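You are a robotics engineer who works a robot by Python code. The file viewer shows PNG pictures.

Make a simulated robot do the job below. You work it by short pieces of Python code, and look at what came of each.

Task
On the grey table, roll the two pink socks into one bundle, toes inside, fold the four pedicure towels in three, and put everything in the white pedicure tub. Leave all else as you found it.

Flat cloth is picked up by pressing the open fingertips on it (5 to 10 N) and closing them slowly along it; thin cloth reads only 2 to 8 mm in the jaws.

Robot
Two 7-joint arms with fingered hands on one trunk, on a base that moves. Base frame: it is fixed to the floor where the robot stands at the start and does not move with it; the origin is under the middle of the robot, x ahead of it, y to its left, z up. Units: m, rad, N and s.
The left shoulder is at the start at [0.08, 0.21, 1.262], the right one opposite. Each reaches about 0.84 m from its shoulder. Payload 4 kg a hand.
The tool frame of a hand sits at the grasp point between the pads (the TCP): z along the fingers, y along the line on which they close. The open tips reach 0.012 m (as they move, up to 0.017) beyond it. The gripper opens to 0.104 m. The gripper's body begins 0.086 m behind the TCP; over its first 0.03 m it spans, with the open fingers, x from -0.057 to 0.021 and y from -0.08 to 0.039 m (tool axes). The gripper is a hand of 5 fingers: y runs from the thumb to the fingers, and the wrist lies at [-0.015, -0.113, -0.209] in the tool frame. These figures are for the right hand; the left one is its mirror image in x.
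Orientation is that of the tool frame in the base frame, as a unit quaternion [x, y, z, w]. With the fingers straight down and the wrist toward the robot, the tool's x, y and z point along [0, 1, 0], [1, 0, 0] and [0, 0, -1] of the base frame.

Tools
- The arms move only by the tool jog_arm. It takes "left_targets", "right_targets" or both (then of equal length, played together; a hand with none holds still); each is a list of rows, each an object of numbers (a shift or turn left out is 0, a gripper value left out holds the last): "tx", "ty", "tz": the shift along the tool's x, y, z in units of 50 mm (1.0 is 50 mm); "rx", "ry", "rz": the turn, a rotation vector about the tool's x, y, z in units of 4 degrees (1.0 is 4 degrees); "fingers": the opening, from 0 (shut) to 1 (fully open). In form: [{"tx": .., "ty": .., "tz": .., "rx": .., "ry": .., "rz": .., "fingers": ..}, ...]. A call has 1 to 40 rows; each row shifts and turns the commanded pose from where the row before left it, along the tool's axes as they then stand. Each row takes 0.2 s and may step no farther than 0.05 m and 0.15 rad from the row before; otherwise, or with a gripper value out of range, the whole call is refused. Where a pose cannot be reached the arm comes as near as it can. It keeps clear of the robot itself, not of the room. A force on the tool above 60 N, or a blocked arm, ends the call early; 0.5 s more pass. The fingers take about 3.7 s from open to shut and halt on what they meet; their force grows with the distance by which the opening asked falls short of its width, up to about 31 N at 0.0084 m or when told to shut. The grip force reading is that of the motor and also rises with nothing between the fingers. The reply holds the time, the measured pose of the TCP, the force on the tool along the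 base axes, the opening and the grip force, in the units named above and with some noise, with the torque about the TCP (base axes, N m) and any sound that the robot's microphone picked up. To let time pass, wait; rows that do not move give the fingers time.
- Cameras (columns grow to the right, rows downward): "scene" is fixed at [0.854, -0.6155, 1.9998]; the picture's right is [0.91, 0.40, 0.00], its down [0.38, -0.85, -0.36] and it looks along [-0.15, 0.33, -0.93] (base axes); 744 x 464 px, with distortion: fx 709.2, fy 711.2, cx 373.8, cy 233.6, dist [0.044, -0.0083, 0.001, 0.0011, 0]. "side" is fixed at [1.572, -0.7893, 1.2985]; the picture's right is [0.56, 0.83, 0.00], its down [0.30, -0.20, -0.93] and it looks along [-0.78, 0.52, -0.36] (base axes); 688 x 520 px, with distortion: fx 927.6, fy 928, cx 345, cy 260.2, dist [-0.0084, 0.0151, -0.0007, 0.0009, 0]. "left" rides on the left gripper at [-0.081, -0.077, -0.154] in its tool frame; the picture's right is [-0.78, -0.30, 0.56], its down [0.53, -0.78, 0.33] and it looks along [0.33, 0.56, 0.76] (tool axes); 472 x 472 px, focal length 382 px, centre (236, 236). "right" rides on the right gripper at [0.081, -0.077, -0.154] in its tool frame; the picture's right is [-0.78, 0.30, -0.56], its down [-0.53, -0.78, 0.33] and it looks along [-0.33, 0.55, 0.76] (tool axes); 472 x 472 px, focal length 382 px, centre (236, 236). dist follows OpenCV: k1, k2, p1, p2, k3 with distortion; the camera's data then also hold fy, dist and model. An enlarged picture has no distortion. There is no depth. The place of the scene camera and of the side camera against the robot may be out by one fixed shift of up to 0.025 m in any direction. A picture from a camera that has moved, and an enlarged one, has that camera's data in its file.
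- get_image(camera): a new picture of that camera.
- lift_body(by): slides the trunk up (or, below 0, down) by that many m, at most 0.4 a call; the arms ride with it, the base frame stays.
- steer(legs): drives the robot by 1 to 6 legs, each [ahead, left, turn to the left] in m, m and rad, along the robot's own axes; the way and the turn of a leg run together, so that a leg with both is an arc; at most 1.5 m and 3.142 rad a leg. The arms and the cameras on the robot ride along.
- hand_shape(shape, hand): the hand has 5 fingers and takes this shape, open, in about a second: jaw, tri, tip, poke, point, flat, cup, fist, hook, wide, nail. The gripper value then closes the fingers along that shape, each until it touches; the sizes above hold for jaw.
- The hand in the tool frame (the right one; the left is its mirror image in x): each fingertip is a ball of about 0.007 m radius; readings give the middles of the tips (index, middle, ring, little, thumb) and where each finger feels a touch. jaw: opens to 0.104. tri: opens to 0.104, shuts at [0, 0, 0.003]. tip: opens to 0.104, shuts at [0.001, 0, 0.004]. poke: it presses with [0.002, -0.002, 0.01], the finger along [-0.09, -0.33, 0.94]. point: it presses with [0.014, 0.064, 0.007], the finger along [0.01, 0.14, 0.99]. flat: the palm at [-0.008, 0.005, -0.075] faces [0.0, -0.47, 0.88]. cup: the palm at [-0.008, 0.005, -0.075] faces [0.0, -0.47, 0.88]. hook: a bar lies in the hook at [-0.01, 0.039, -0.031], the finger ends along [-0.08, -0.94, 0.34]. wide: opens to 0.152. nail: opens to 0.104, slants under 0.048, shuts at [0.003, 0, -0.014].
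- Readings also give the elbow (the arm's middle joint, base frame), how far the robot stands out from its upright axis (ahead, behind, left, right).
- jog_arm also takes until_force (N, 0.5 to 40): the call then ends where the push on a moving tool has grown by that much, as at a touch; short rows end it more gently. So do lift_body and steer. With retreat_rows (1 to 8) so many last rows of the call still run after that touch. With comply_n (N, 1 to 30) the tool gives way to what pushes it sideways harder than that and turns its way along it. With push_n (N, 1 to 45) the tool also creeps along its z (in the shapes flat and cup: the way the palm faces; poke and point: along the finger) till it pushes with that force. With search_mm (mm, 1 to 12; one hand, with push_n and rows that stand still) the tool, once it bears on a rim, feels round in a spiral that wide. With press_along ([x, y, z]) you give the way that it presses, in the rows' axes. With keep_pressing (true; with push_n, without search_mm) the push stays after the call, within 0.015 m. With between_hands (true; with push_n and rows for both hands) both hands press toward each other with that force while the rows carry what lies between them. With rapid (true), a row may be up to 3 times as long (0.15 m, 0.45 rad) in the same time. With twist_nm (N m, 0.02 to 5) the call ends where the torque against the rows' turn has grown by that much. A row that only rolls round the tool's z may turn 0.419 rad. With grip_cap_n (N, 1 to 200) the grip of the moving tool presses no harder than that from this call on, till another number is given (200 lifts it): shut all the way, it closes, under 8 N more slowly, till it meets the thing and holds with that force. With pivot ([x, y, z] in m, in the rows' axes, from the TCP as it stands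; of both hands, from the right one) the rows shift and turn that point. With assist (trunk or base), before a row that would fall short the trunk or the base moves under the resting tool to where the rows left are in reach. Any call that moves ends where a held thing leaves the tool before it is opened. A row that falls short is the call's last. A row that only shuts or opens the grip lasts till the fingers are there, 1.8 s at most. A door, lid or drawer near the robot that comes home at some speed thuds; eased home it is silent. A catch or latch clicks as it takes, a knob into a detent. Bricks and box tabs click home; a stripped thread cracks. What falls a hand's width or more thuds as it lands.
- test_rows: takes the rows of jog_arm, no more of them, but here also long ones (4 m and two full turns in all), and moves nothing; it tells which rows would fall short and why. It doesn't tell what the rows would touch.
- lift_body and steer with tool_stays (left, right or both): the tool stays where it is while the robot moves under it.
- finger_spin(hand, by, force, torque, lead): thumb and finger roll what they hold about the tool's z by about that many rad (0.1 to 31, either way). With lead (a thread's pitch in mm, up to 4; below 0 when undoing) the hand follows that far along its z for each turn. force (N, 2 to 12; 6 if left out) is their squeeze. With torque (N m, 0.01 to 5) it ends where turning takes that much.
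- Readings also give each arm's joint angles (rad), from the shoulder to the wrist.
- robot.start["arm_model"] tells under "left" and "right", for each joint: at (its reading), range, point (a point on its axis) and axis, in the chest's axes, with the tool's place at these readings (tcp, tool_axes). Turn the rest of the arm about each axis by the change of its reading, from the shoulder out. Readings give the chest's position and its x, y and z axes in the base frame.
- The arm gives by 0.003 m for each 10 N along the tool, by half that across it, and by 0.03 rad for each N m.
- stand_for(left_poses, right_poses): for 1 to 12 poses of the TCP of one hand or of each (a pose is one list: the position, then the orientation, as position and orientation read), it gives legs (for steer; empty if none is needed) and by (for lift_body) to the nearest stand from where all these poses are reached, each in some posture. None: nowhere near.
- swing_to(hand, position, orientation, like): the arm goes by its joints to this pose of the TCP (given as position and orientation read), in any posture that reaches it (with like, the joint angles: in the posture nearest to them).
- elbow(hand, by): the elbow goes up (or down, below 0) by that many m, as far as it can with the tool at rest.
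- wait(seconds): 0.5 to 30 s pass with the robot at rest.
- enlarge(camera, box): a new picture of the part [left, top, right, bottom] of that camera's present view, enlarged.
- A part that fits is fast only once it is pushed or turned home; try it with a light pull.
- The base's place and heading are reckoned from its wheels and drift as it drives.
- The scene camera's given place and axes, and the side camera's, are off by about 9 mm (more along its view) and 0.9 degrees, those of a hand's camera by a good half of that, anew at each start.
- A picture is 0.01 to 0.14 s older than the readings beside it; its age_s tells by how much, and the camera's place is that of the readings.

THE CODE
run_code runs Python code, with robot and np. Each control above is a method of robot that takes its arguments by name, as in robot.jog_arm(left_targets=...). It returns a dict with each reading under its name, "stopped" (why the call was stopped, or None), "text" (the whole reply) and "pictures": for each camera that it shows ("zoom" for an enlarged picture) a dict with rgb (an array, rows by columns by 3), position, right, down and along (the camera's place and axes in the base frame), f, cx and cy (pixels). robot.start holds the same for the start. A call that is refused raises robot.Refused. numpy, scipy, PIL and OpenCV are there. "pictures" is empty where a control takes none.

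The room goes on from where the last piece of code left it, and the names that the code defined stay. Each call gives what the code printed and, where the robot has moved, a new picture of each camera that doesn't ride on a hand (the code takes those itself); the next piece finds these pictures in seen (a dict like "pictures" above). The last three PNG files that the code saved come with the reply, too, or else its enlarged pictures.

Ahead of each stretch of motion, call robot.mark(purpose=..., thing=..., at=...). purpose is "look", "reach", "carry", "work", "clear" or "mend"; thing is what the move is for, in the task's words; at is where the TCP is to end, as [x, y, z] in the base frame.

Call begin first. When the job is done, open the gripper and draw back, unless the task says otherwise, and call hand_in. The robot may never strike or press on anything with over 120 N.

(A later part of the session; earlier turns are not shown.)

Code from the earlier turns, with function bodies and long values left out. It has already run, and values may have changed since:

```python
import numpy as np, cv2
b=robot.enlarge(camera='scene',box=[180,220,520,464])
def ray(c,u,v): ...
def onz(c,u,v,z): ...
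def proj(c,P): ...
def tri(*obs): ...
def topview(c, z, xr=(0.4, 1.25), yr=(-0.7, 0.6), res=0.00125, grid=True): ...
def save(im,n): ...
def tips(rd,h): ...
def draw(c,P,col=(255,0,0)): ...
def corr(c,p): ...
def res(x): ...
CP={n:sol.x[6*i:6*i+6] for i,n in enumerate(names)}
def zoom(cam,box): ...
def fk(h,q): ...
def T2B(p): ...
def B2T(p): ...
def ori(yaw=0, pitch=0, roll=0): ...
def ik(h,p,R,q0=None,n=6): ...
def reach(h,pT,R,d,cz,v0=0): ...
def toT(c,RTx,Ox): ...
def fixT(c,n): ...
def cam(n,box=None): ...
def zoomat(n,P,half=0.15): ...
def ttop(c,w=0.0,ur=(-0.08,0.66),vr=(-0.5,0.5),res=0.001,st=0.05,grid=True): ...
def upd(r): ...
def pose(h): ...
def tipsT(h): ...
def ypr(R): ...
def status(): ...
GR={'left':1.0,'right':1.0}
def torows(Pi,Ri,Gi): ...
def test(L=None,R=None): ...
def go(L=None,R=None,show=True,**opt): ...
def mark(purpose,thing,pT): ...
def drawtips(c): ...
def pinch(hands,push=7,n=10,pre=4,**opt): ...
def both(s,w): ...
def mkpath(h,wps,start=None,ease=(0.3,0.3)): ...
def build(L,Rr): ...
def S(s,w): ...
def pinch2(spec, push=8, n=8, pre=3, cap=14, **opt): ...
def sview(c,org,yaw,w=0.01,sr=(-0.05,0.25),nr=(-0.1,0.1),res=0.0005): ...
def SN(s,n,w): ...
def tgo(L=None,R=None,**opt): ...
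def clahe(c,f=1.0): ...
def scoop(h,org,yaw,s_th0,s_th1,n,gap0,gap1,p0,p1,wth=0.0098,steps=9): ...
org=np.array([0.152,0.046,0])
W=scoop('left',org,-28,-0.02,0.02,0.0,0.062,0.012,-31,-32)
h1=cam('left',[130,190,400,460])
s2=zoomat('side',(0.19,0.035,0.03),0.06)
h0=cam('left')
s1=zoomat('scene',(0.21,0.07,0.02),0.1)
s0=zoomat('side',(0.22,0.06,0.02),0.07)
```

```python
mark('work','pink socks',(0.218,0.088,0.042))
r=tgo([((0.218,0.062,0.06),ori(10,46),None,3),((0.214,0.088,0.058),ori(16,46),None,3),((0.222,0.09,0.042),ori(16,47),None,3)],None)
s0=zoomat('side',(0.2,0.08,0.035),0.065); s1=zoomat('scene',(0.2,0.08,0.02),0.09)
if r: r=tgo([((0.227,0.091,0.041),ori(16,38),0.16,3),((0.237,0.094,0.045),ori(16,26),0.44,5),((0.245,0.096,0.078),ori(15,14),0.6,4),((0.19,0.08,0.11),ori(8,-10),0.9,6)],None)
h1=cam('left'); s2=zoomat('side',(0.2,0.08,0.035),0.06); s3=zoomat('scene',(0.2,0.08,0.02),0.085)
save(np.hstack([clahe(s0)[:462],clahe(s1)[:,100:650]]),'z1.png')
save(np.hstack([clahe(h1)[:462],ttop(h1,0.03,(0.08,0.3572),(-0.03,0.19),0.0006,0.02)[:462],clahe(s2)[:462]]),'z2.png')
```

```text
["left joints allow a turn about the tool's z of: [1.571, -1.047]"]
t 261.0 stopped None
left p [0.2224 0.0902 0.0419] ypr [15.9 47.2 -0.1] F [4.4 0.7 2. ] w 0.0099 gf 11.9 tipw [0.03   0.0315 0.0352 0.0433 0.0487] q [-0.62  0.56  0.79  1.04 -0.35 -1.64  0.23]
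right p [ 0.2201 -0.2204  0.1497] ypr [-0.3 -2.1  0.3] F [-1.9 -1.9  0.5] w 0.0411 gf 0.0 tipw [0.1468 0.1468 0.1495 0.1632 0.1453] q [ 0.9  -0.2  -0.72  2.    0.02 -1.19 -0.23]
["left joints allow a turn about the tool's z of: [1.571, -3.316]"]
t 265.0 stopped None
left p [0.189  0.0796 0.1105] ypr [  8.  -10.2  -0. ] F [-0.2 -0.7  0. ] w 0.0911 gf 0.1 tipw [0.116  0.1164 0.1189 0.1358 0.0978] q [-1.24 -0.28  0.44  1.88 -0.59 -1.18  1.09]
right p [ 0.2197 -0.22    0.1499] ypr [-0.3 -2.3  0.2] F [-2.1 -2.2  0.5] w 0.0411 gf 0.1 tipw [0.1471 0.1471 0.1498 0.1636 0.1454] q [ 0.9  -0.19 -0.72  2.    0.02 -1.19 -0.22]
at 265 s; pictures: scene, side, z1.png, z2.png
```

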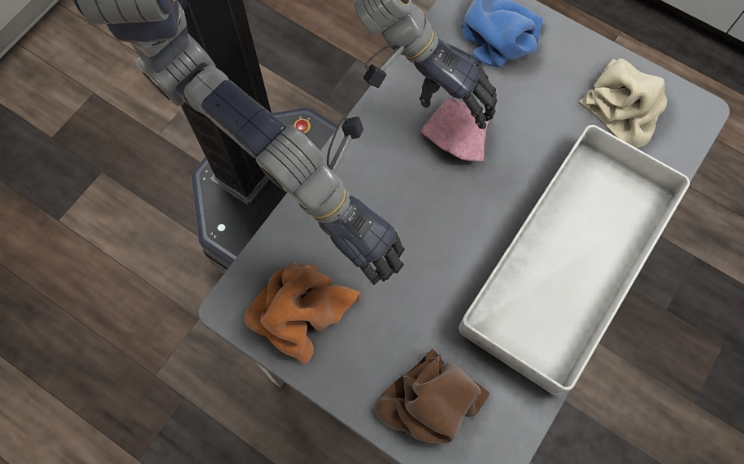

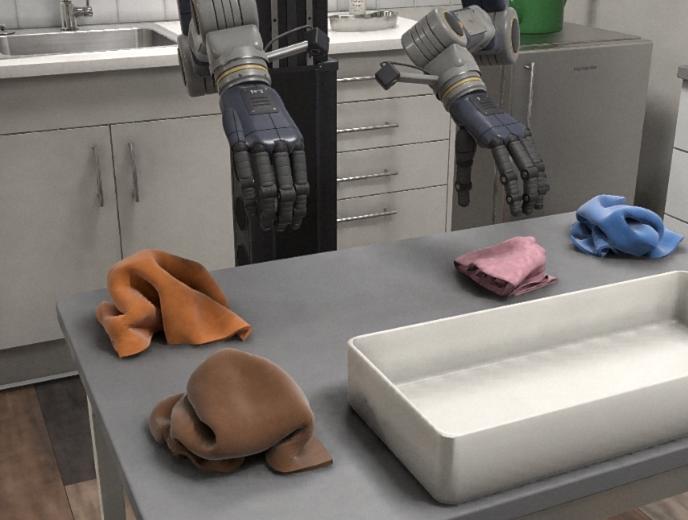

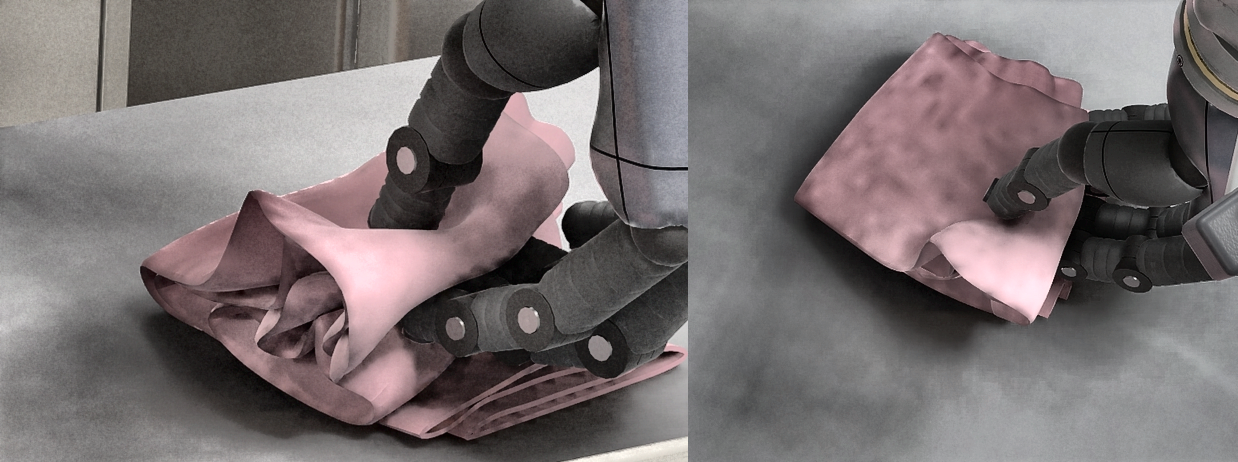

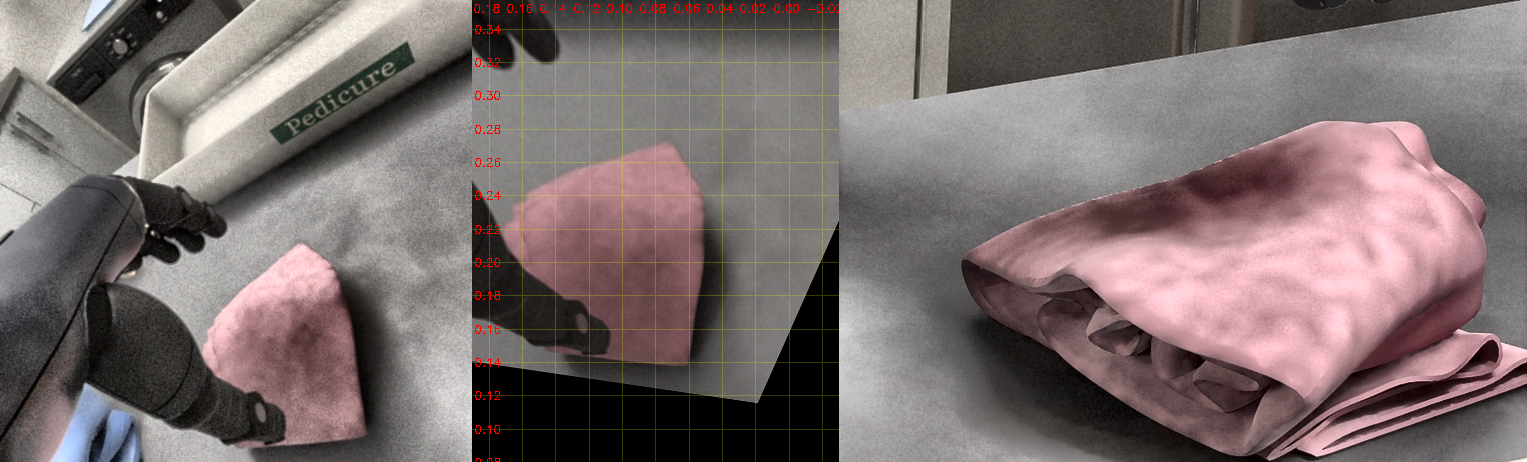

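```python
org=np.array([0.172,0.10,0])
W=scoop('left',org,8,-0.016,0.016,0.0,0.06,0.014,-28,-30,wth=0.0255)
mark('work','pink socks',W[-1][0])
r=tgo([(W[0][0]+[0,0,0.035],W[0][1],W[0][2],5),(W[0][0],W[0][1],W[0][2],4)]+W[1:]+[(None,None,0.0,2),(None,None,0.0,1)],None,grip_cap_n=12)
h1=cam('left',[130,190,400,460]); s2=zoomat('side',(0.19,0.09,0.03),0.06); s1=zoomat('scene',(0.19,0.09,0.02),0.075)
save(np.hstack([clahe(h1)[:462],clahe(s2)[:462],clahe(s1)[:,130:630]]),'z2.png')
```

```text
['left_mean force: [-1.74, -0.97, 1.42]', 'right_mean force: [-2.01, -1.6, 1.22]', "left joints allow a turn about the tool's z of: [1.222, -2.269]"]
t 269.8 stopped None
left p [0.1989 0.104  0.0352] ypr [  8.1 -29.7  -0. ] F [-1.5 -1.4  1.4] w 0.0146 gf 11.7 tipw [0.0378 0.0394 0.0403 0.0506 0.0308] q [-1.29 -0.37  0.3   1.49 -1.23 -1.    1.85]
right p [ 0.2199 -0.2202  0.1497] ypr [-0.3 -2.1  0.2] F [-1.8 -2.   1.3] w 0.0411 gf 0.2 tipw [0.1468 0.1469 0.1495 0.1633 0.1453] q [ 0.9  -0.19 -0.72  2.    0.02 -1.19 -0.22]
at 270 s; pictures: scene, side, z2.png
```

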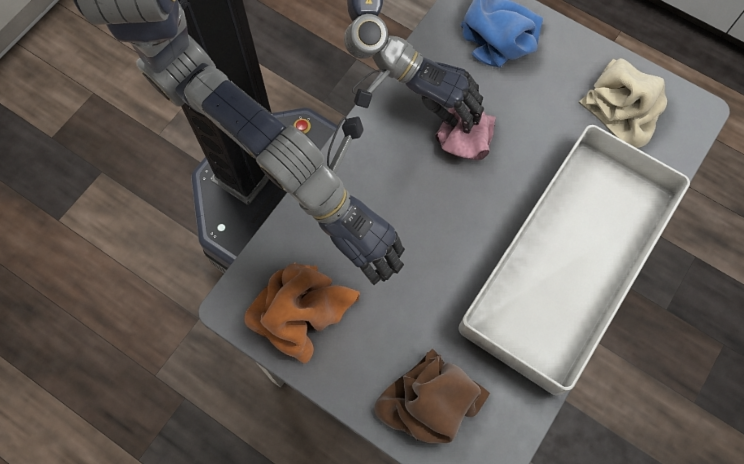

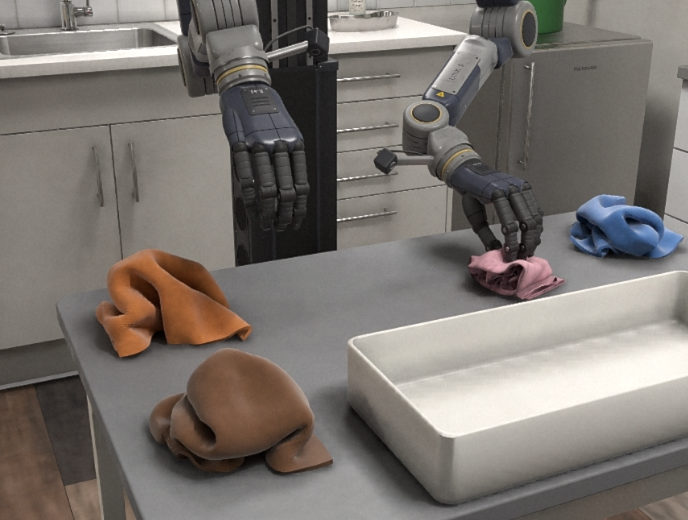

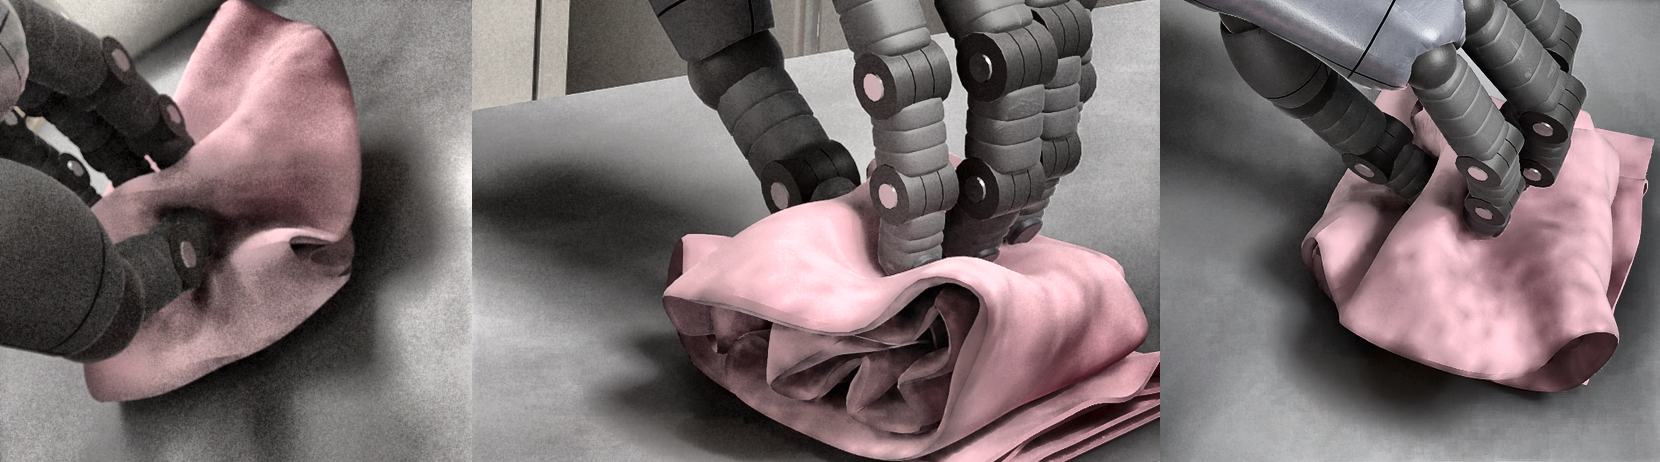

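```python
mark('work','pink socks',(0.25,0.108,0.052))
r=tgo([((0.188,0.102,0.062),ori(10,-12),None,4),((0.182,0.10,0.088),ori(12,12),None,4),((0.21,0.104,0.082),ori(13,34),None,4),((0.243,0.11,0.062),ori(14,47),None,4)],None)
h1=cam('left'); s2=zoomat('side',(0.22,0.1,0.04),0.06); s1=zoomat('scene',(0.22,0.1,0.02),0.08)
save(np.hstack([clahe(h1)[:462],clahe(s2)[:462],clahe(s1)[:,130:630]]),'z2.png')
```

```text
["left joints allow a turn about the tool's z of: [1.396, -1.047]"]
t 273.5 stopped None
left p [0.2434 0.1097 0.0621] ypr [14.1 46.9  0. ] F [4.9 1.5 1.7] w 0.0105 gf 12.1 tipw [0.0509 0.0517 0.0551 0.0642 0.0668] q [-0.56  0.64  0.83  1.02 -0.44 -1.66  0.13]
right p [ 0.2199 -0.2204  0.1497] ypr [-0.3 -2.3  0.2] F [-0.2 -2.2  1.3] w 0.0411 gf 0.1 tipw [0.1469 0.1469 0.1496 0.1634 0.1452] q [ 0.9  -0.2  -0.72  2.    0.02 -1.19 -0.23]
at 273 s; pictures: scene, side, z2.png
```

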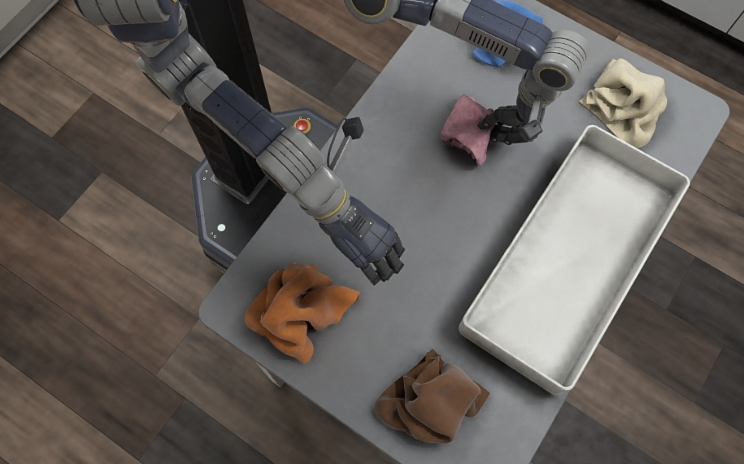

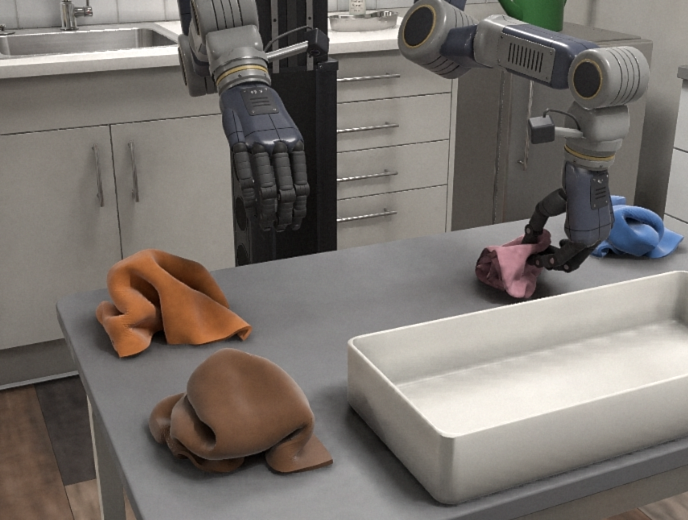

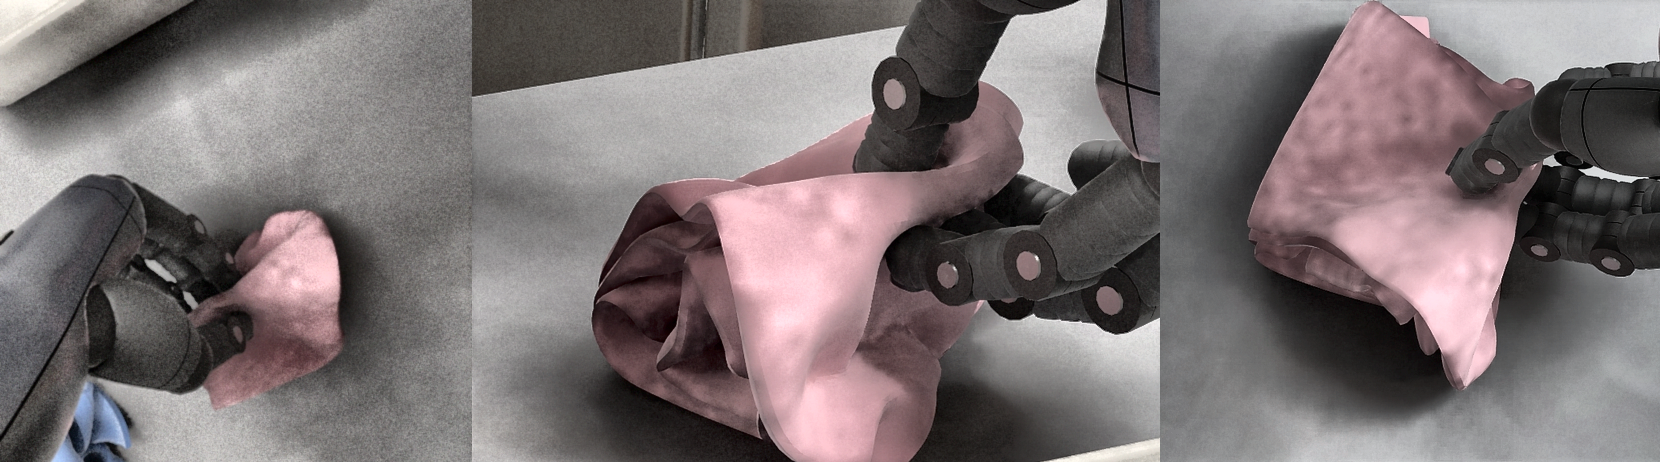

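```python
r=tgo([((0.266,0.116,0.046),ori(14,49),None,4),((0.271,0.117,0.044),ori(14,40),0.16,3),((0.28,0.119,0.048),ori(14,26),0.44,5),((0.285,0.12,0.085),ori(14,12),0.6,4),((0.235,0.11,0.115),ori(12,-6),0.95,6)],None)
h1=cam('left'); s2=zoomat('side',(0.23,0.1,0.035),0.06); s3=zoomat('scene',(0.23,0.1,0.02),0.085)
save(np.hstack([clahe(h1)[:462],ttop(s3,0.035,(0.1,0.3772),(-0.0,0.22),0.0006,0.02)[:462],clahe(s2)[:462]]),'z2.png')
```

```text
["left joints allow a turn about the tool's z of: [2.269, -2.967]"]
t 278.3 stopped None
left p [0.2346 0.11   0.1155] ypr [12.2 -6.1 -0.2] F [-0.8 -1.2  0.6] w 0.0955 gf 0.1 tipw [0.1173 0.1172 0.121  0.1396 0.1079] q [-1.1  -0.13  0.59  1.82 -0.45 -1.16  0.81]
right p [ 0.2196 -0.22    0.1499] ypr [-0.3 -2.3  0.2] F [ 0.2 -2.5  1.4] w 0.0411 gf 0.0 tipw [0.1471 0.1471 0.1498 0.1636 0.1454] q [ 0.9  -0.19 -0.72  2.    0.02 -1.19 -0.22]
at 278 s; pictures: scene, side, z2.png
```

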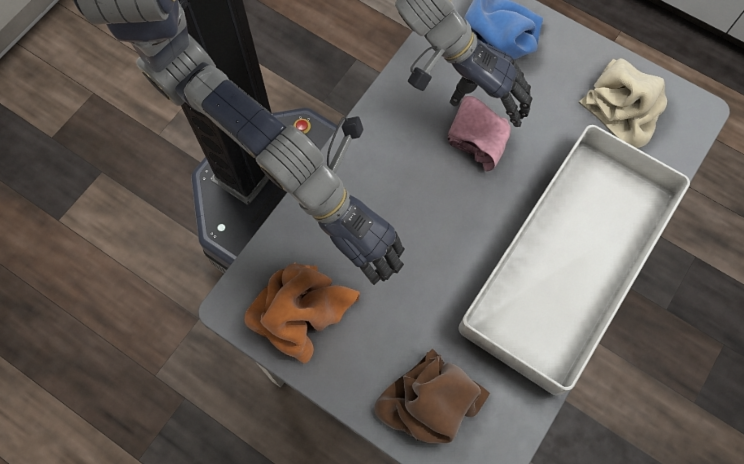

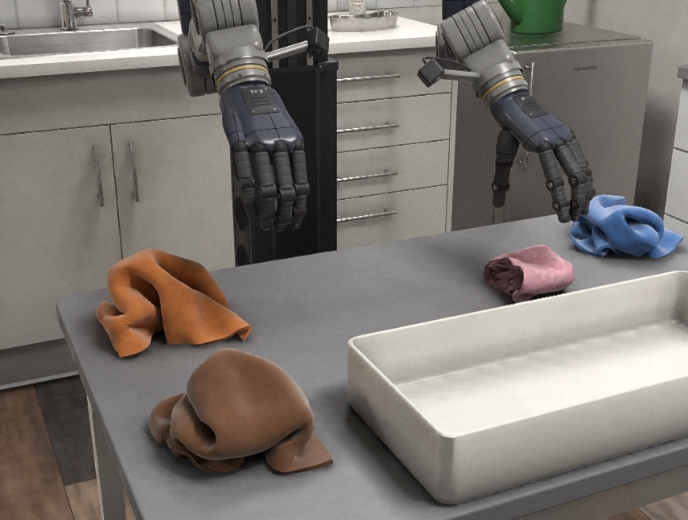

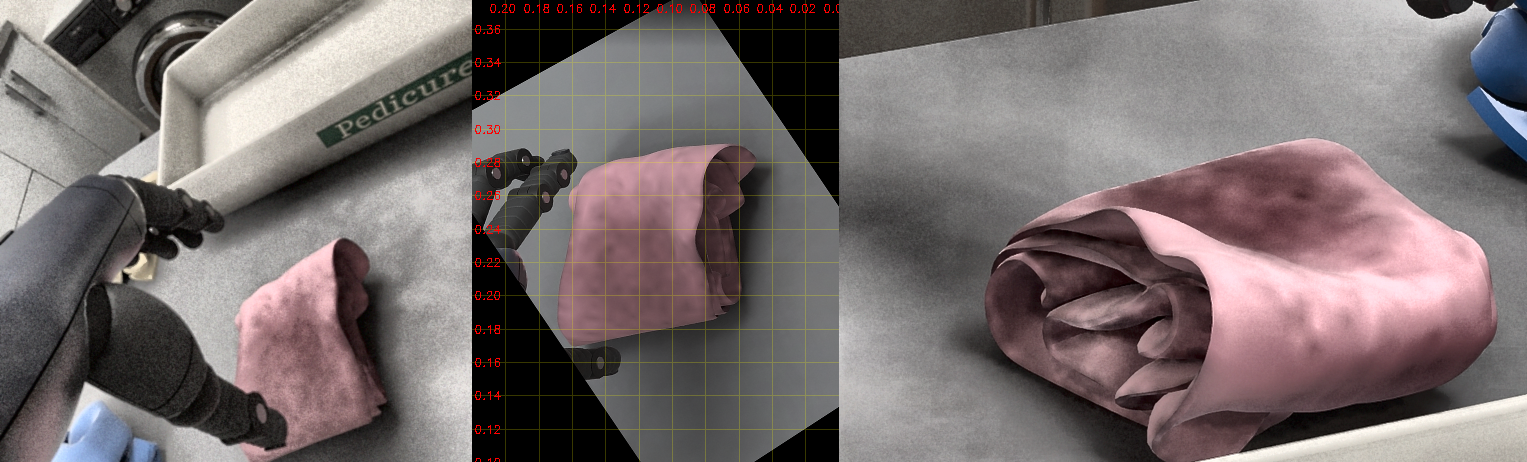

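```python
mark('reach','sock bundle',(0.233,0.108,0.021))
r=tgo([((0.233,0.108,0.075),ori(9,-2),1.0,3),((0.233,0.108,0.021),ori(9,-2),1.0,5),(None,None,0.42,11),(None,None,None,1)],None,grip_cap_n=5)
mark('carry','sock bundle',(0.495,0.142,0.13))
r=tgo([((0.24,0.11,0.075),ori(8,-2),None,4),((0.30,0.12,0.13),ori(5,-4),None,4)],None)
h1=cam('left'); s2=zoomat('side',(0.3,0.11,0.13),0.08)
save(np.hstack([clahe(h1)[:472],clahe(s2)[:472]]),'z2.png')
```

```text
['left_mean force: [-0.85, -0.19, 1.1]', 'right_mean force: [-0.08, -1.11, 1.17]', "left joints allow a turn about the tool's z of: [0.873, -2.793]"]
t 282.9 stopped None
left p [0.2328 0.1084 0.0205] ypr [ 8.9 -2.2  0.3] F [-0.7 -0.3  1.1] w 0.0949 gf 5.1 tipw [0.0176 0.0182 0.0221 0.0379 0.0131] q [-1.14 -0.13  0.65  1.53 -0.42 -0.92  0.85]
right p [ 0.2198 -0.2203  0.1498] ypr [-0.3 -2.3  0.2] F [-0.  -1.2  1.2] w 0.0411 gf 0.0 tipw [0.147  0.147  0.1497 0.1635 0.1453] q [ 0.9  -0.19 -0.72  2.    0.02 -1.19 -0.22]
["left joints allow a turn about the tool's z of: [3.84, -2.967]", 'stopped in row 5 (left hand): the held thing left the tool; the commanded pose is now the measured one']
t 284.0 stopped stopped in row 5 (left hand): the held thing left the tool; the commanded pose is now the measured one
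left p [0.2409 0.1099 0.0758] ypr [ 7.9 -1.7 -0.1] F [-1.8 -0.1  0.3] w 0.0819 gf 0.1 tipw [0.0721 0.074  0.0775 0.0901 0.0711] q [-1.11 -0.09  0.68  1.7  -0.34 -1.06  0.66]
right p [ 0.2198 -0.2203  0.1497] ypr [-0.3 -2.1  0.2] F [ 0.1 -1.2  1.3] w 0.0411 gf 0.0 tipw [0.1468 0.1469 0.1495 0.1633 0.1453] q [ 0.9  -0.19 -0.72  2.    0.02 -1.19 -0.22]
at 284 s; pictures: scene, side, z2.png
```

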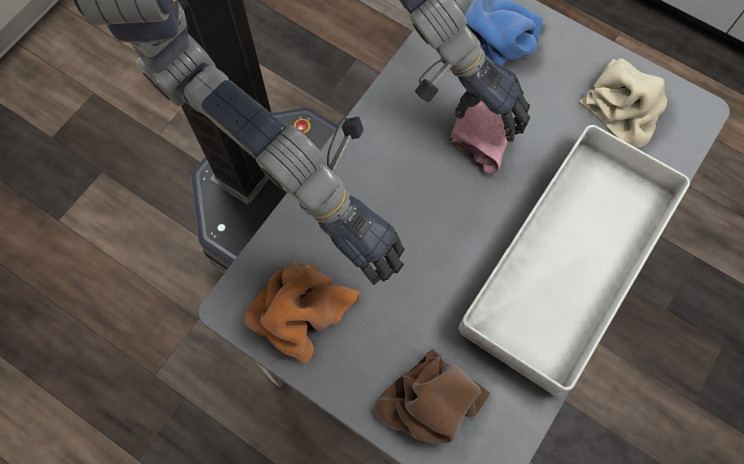

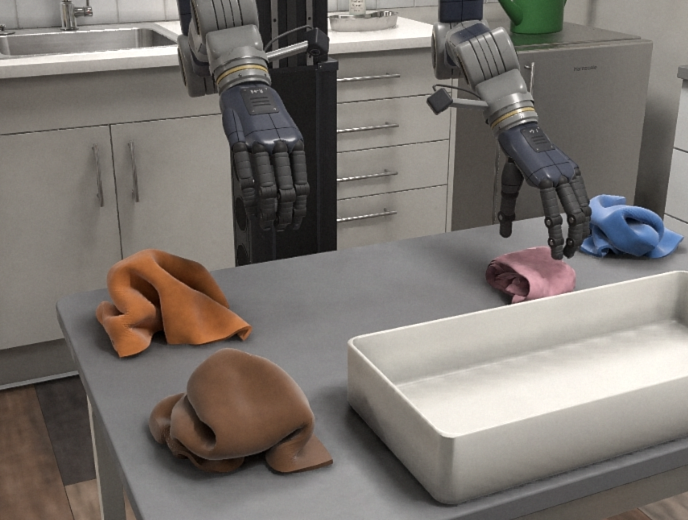

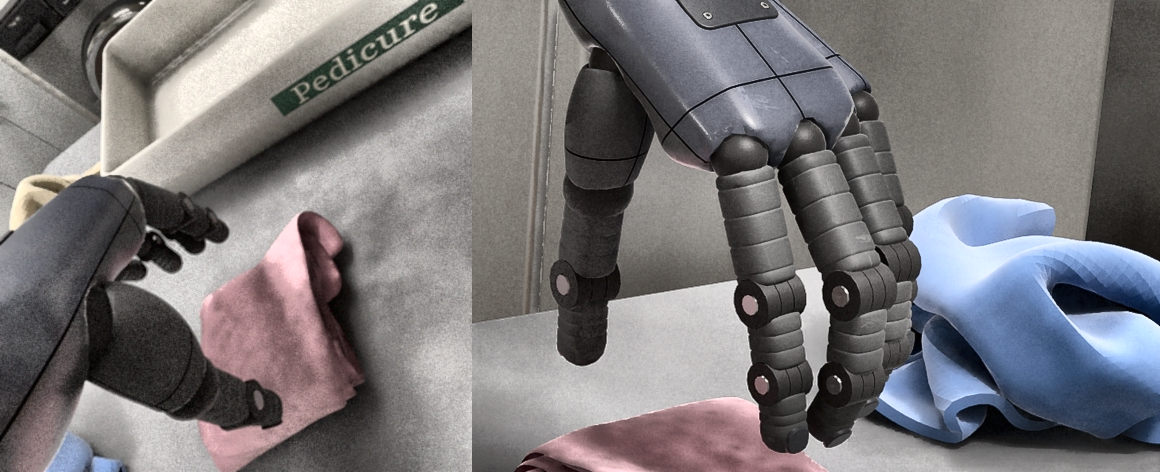

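```python
GR['left']=0.8
mark('mend','sock bundle',(0.237,0.107,0.022))
r=tgo([((0.238,0.108,0.072),ori(9,-2),1.0,4),((0.237,0.107,0.022),ori(9,-2),1.0,5),(None,None,0.42,11),(None,None,None,2)],None,grip_cap_n=14)
h1=cam('left'); s2=zoomat('side',(0.23,0.1,0.035),0.06)
save(np.hstack([clahe(h1)[:472],clahe(s2)[:472]]),'z2.png')
```

```text
['left_mean force: [-0.71, -0.16, 1.32]', 'right_mean force: [-0.1, -1.18, 1.21]', "left joints allow a turn about the tool's z of: [3.316, -2.793]"]
t 290.7 stopped None
left p [0.2364 0.107  0.0223] ypr [ 9.1 -2.1  0.2] F [-0.8 -0.3  1.5] w 0.0439 gf 0.1 tipw [0.0198 0.0206 0.0228 0.0356 0.0184] q [-1.11 -0.11  0.63  1.53 -0.42 -0.92  0.82]
right p [ 0.2198 -0.2203  0.1498] ypr [-0.3 -2.3  0.2] F [ 0.2 -1.2  1.1] w 0.0411 gf 0.0 tipw [0.147  0.147  0.1497 0.1635 0.1453] q [ 0.9  -0.19 -0.72  2.    0.02 -1.19 -0.22]
at 291 s; pictures: scene, side, z2.png
```

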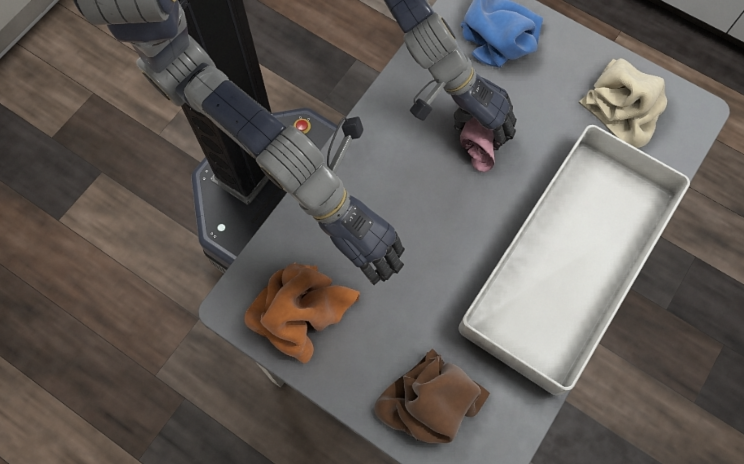

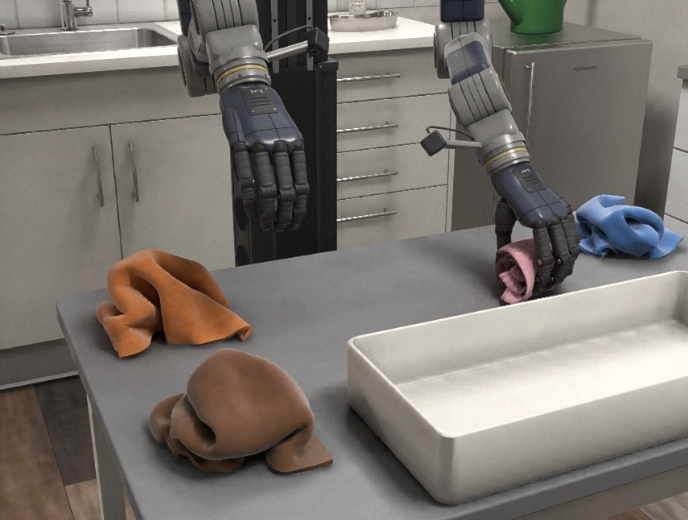

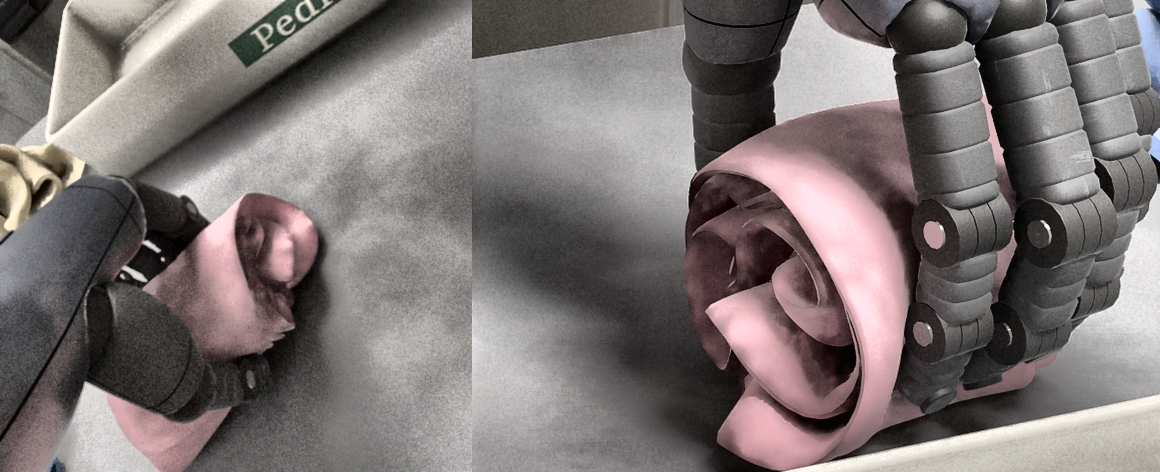

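```python
mark('carry','sock bundle',(0.47,0.14,0.14))
r=tgo([(None,None,0.27,4),((0.24,0.108,0.07),ori(8,-4),None,4),((0.30,0.115,0.135),ori(5,-10),None,4)],None)
h1=cam('left'); s2=zoomat('side',(0.3,0.11,0.13),0.08)
save(np.hstack([clahe(h1)[:472],clahe(s2)[:472]]),'z2.png')
```

```text
["left joints allow a turn about the tool's z of: [3.84, -3.142]"]
t 293.7 stopped None
left p [0.3012 0.1156 0.1354] ypr [ 4.9 -9.8 -0.2] F [-0.5 -1.2 -0.2] w 0.0241 gf 0.9 tipw [0.1342 0.1352 0.1366 0.1498 0.1282] q [-0.99  0.07  0.73  1.72 -0.33 -1.    0.39]
right p [ 0.2198 -0.2203  0.1498] ypr [-0.3 -2.3  0.2] F [-1.2 -0.9  1.3] w 0.0411 gf 0.2 tipw [0.147  0.147  0.1497 0.1635 0.1453] q [ 0.9  -0.19 -0.72  2.    0.02 -1.19 -0.22]
at 294 s; pictures: scene, side, z2.png
```

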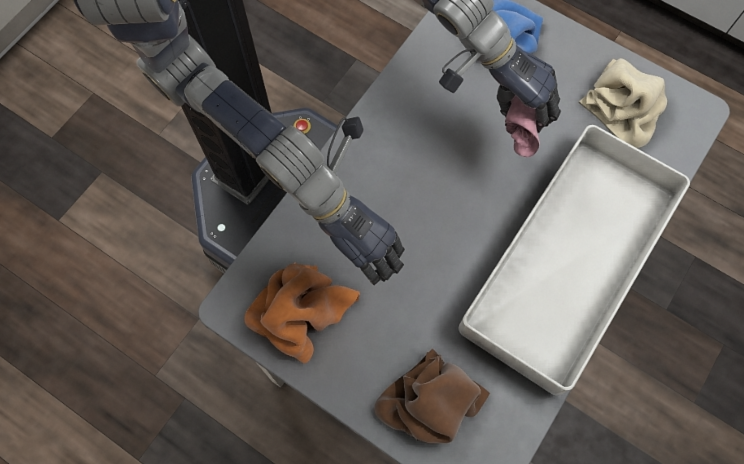

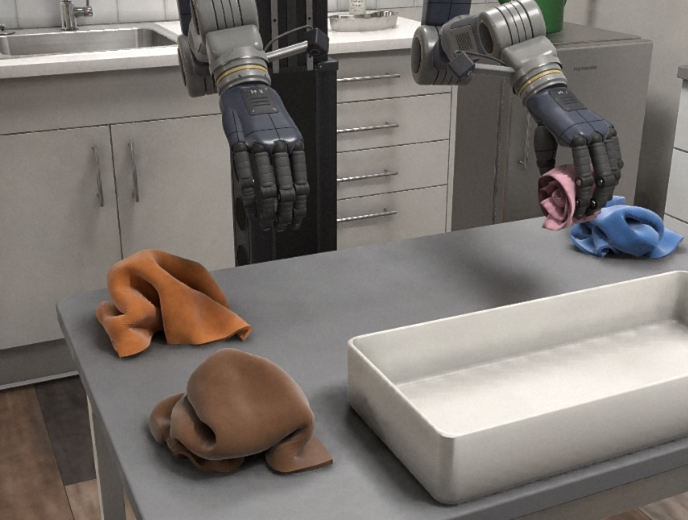

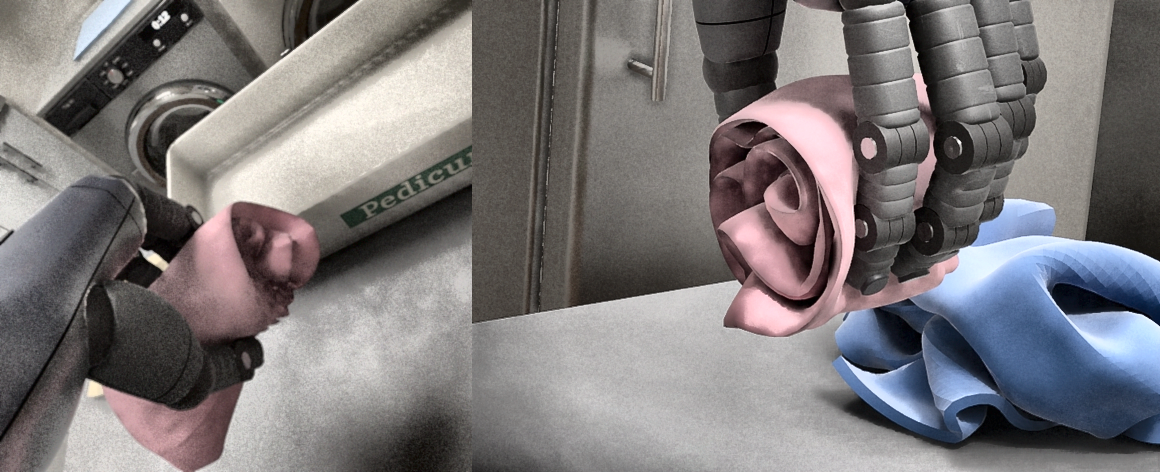

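```python
mark('carry','sock bundle',(0.505,0.135,0.034))
r=tgo([((0.42,0.13,0.15),ori(2,-16),None,4),((0.51,0.135,0.135),ori(0,-22),None,5)],[((0.19,-0.27,0.26),ori(10,0),0.45,9)])
if r:
    r=upd(robot.lift_body(by=-0.10,until_force=6)); status()
h1=cam('left'); s3=zoomat('scene',(0.49,0.13,0.02),0.1)
save(np.hstack([clahe(h1)[:462],clahe(s3)[:462]]),'z2.png')
```

```text
["left joints allow a turn about the tool's z of: [1.396, -0.175]", "right joints allow a turn about the tool's z of: [1.047, -3.665]"]
t 296.6 stopped None
left p [0.5087 0.1355 0.1345] ypr [  0.2 -22.    0.1] F [-1.9 -0.7  0.6] w 0.0241 gf 0.7 tipw [0.1376 0.1384 0.1397 0.1516 0.1229] q [-0.46  0.65  0.71  0.96 -0.23 -0.46 -0.21]
right p [ 0.1906 -0.2697  0.2601] ypr [10.  -0.2 -0.1] F [-0.5 -0.7  1.4] w 0.0459 gf 0.0 tipw [0.256  0.2559 0.26   0.2723 0.2564] q [ 0.96  0.16 -0.6   2.22  0.4  -1.75 -0.32]
t 303.3 stopped None
left p [0.5088 0.1355 0.0348] ypr [  0.2 -22.    0.1] F [-1.2 -1.8 -0.1] w 0.0241 gf 0.1 tipw [0.0379 0.0387 0.04   0.0519 0.0235] q [-0.47  0.66  0.73  0.94 -0.23 -0.45 -0.23]
right p [ 0.1909 -0.2691  0.1599] ypr [10.  -0.1 -0.1] F [-0.5 -1.8  1.3] w 0.0459 gf 0.1 tipw [0.1557 0.1556 0.1597 0.172  0.1563] q [ 0.99  0.16 -0.64  2.22  0.4  -1.74 -0.32]
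at 303 s; pictures: scene, side, z2.png
```

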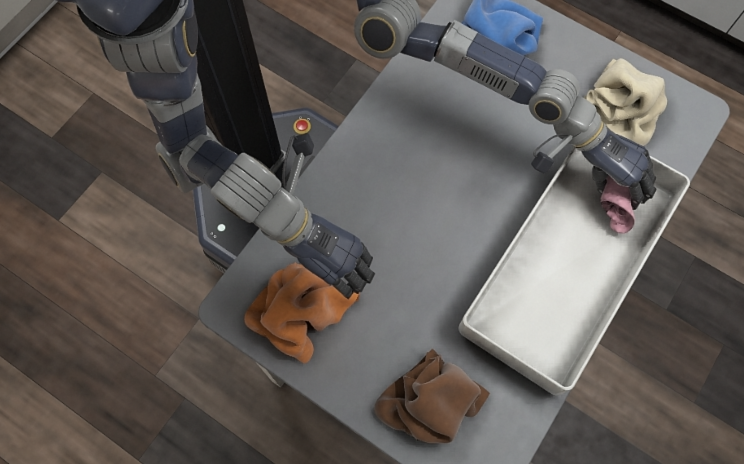

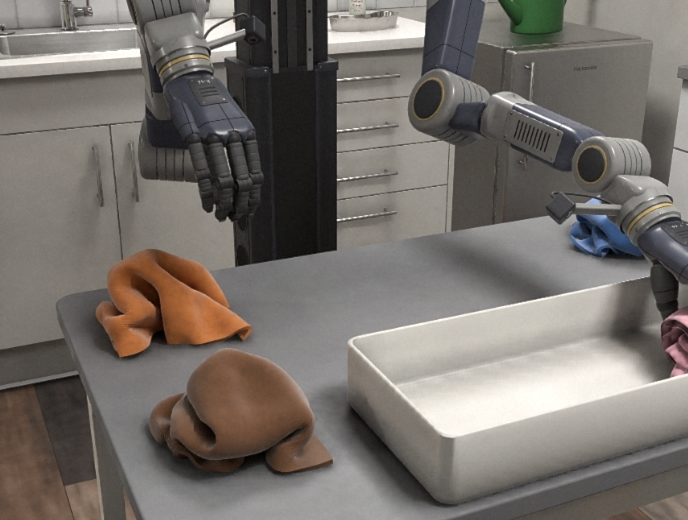

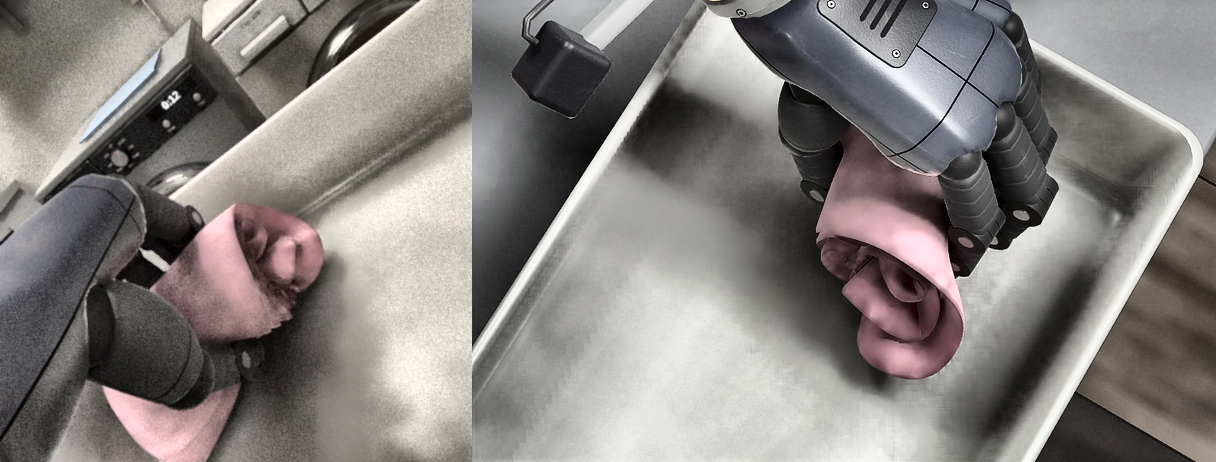

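```python
mark('clear','sock bundle',(0.25,0.2,0.2))
r=tgo([((0.507,0.14,0.029),ori(0,-22),None,2),((0.507,0.14,0.036),ori(0,-18),0.78,11),((0.50,0.14,0.08),ori(0,-14),0.85,3),((0.47,0.14,0.145),ori(0,-8),0.85,3),((0.27,0.19,0.2),ori(-10,0),0.5,7)],None)
s3=zoomat('scene',(0.5,0.13,0.02),0.085); s2=zoomat('side',(0.5,0.13,0.03),0.07)
save(np.hstack([ttop(s3,0.035,(0.36,0.6372),(0.02,0.24),0.0006,0.02)[:462],clahe(s3)[:,100:650],clahe(s2)[:462,300:]]),'z2.png')
```

```text
["left joints allow a turn about the tool's z of: [3.491, -3.665]"]
t 309.0 stopped None
left p [0.2698 0.1905 0.1997] ypr [-10.3  -0.3  -0.2] F [ 0.3 -0.   0.8] w 0.0524 gf 0.0 tipw [0.1959 0.1953 0.1992 0.2115 0.1968] q [-0.57  0.58  0.8   2.03 -0.14 -1.83 -0.53]
right p [ 0.1905 -0.2692  0.1599] ypr [10.  -0.1 -0.1] F [-0.7 -0.8  1. ] w 0.0459 gf 0.1 tipw [0.1557 0.1556 0.1597 0.172  0.1563] q [ 0.99  0.17 -0.64  2.22  0.4  -1.74 -0.31]
at 309 s; pictures: scene, side, z2.png
```

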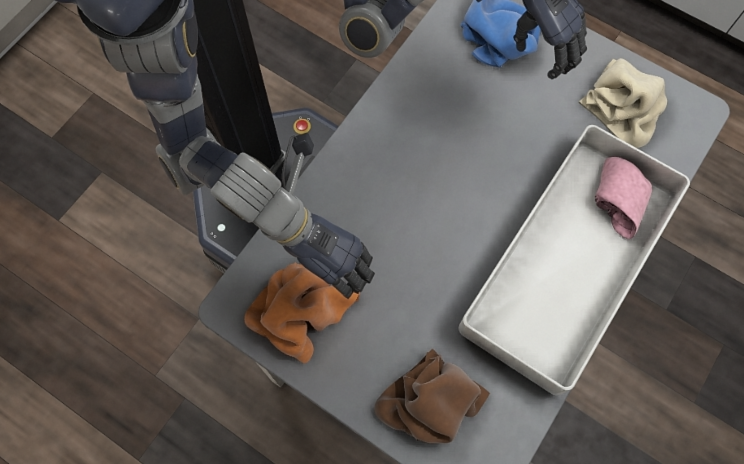

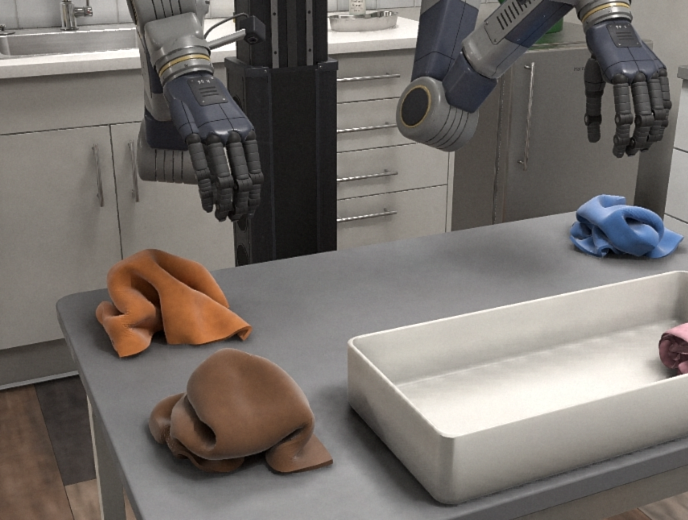

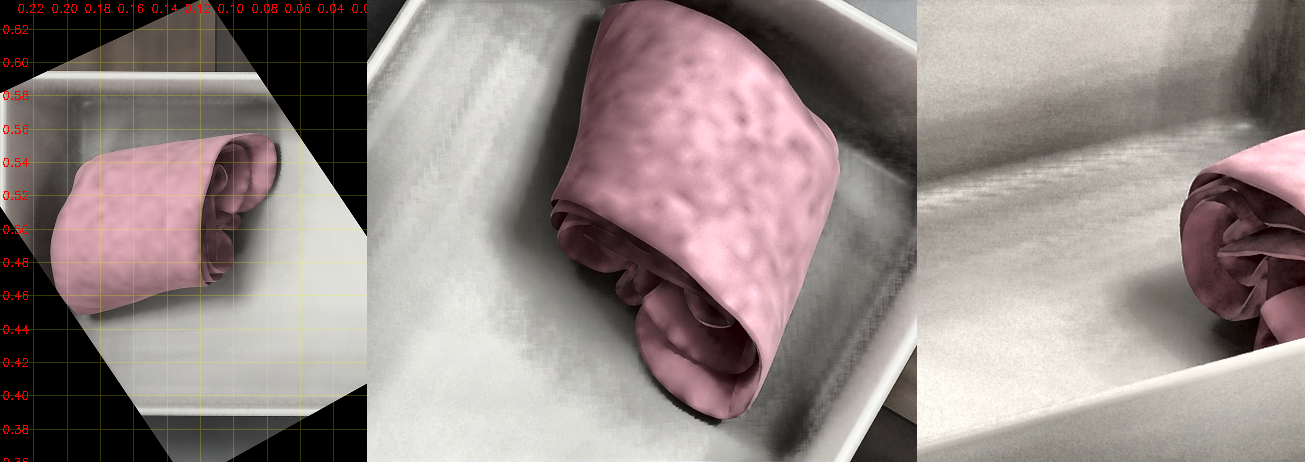

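```python
hr=cam('right'); s1=zoomat('scene',(0.14,-0.33,0.03),0.11); s2=zoomat('side',(0.14,-0.33,0.04),0.075)
save(np.hstack([clahe(s1),clahe(s2)[:462]]),'z1.png'); save(clahe(hr,1.3),'z2.png')
save(topview if False else clahe(corr(b['pictures']['zoom'],CP['scene']))[60:300,140:420].repeat(2,0).repeat(2,1),'z3.png')
```

```text
at 309 s; pictures: z1.png, z2.png, z3.png
```

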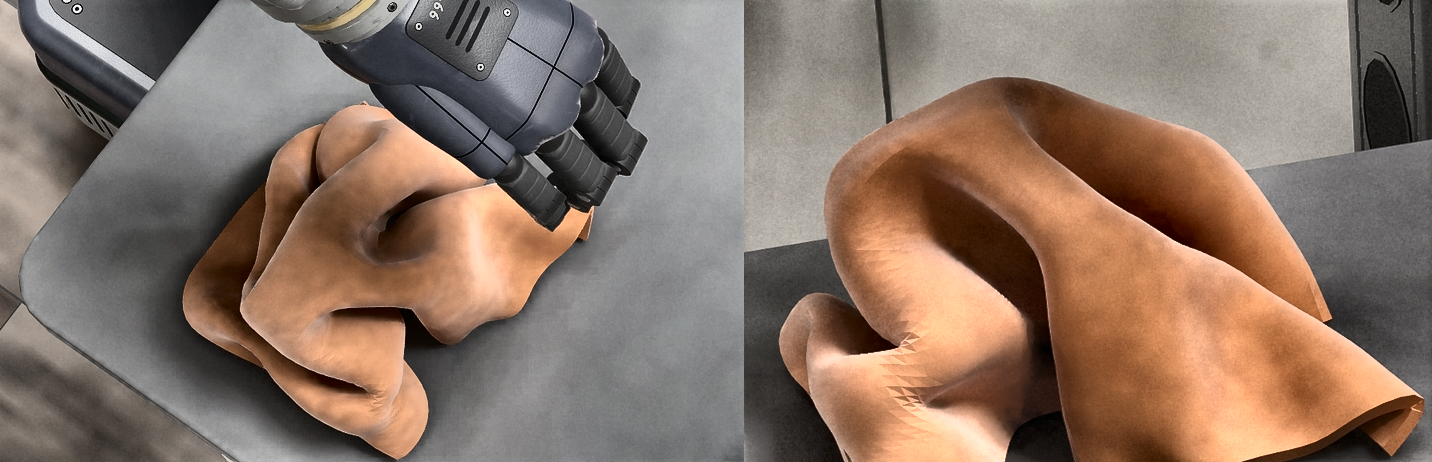

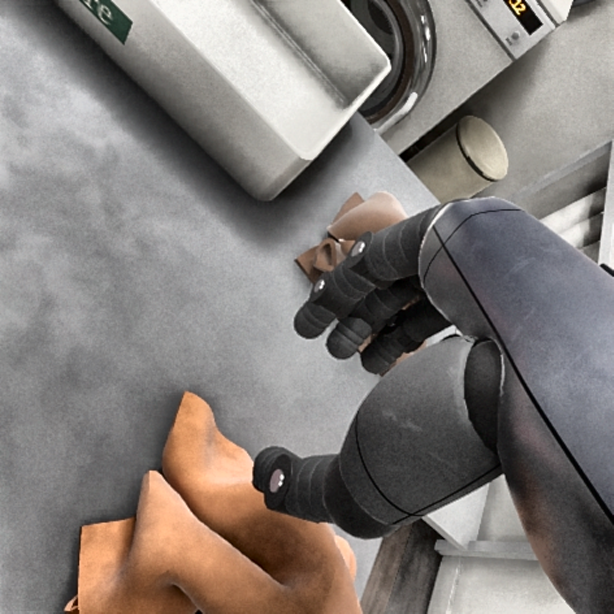

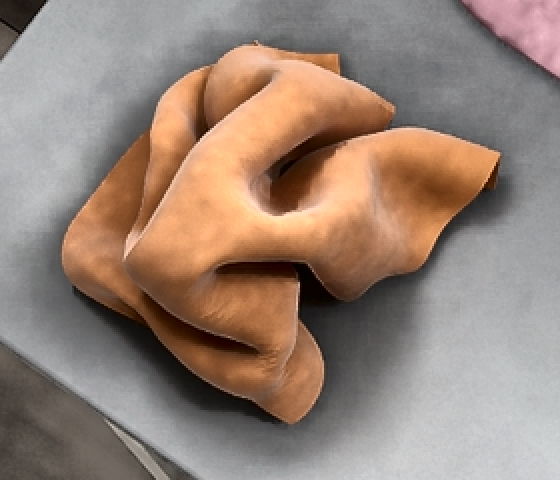

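```python
zb=fixT(b['pictures']['zoom'],'scene')
print('A',tri((s2,676,403),(hr,188/1.3,392/1.3),(zb,390,137)))
print('A tip under',tri((s2,648,455),(zb,386,155)))
print('B',onz(hr,80/1.3,525/1.3,0.004),onz(zb,309,87,0.004))
print('ridge end',tri((s2,585,320),(hr,150/1.3,472/1.3),(zb,337,117)))
for p in [(162,455),(215,425),(250,460)]: print(onz(hr,p[0]/1.3,p[1]/1.3,0.02))
save(np.hstack([ttop(zb,0.02,(0.04,0.28),(-0.45,-0.21),0.0005,0.02),ttop(hr,0.02,(0.04,0.28),(-0.45,-0.21),0.0005,0.02)]),'top.png')
```

```text
A (array([ 0.2194, -0.2587,  0.0169]), [0.0015, 0.0026, 0.0024])
A tip under (array([ 0.2212, -0.2702,  0.0024]), [0.0011, 0.0011])
B [ 0.1315 -0.2556  0.004 ] [ 0.1264 -0.2579  0.004 ]
ridge end (array([ 0.1686, -0.2688,  0.0212]), [0.0007, 0.0027, 0.0022])
[ 0.1814 -0.2666  0.02  ]
[ 0.215  -0.2833  0.02  ]
[ 0.2115 -0.3154  0.02  ]
at 309 s; pictures: top.png
```

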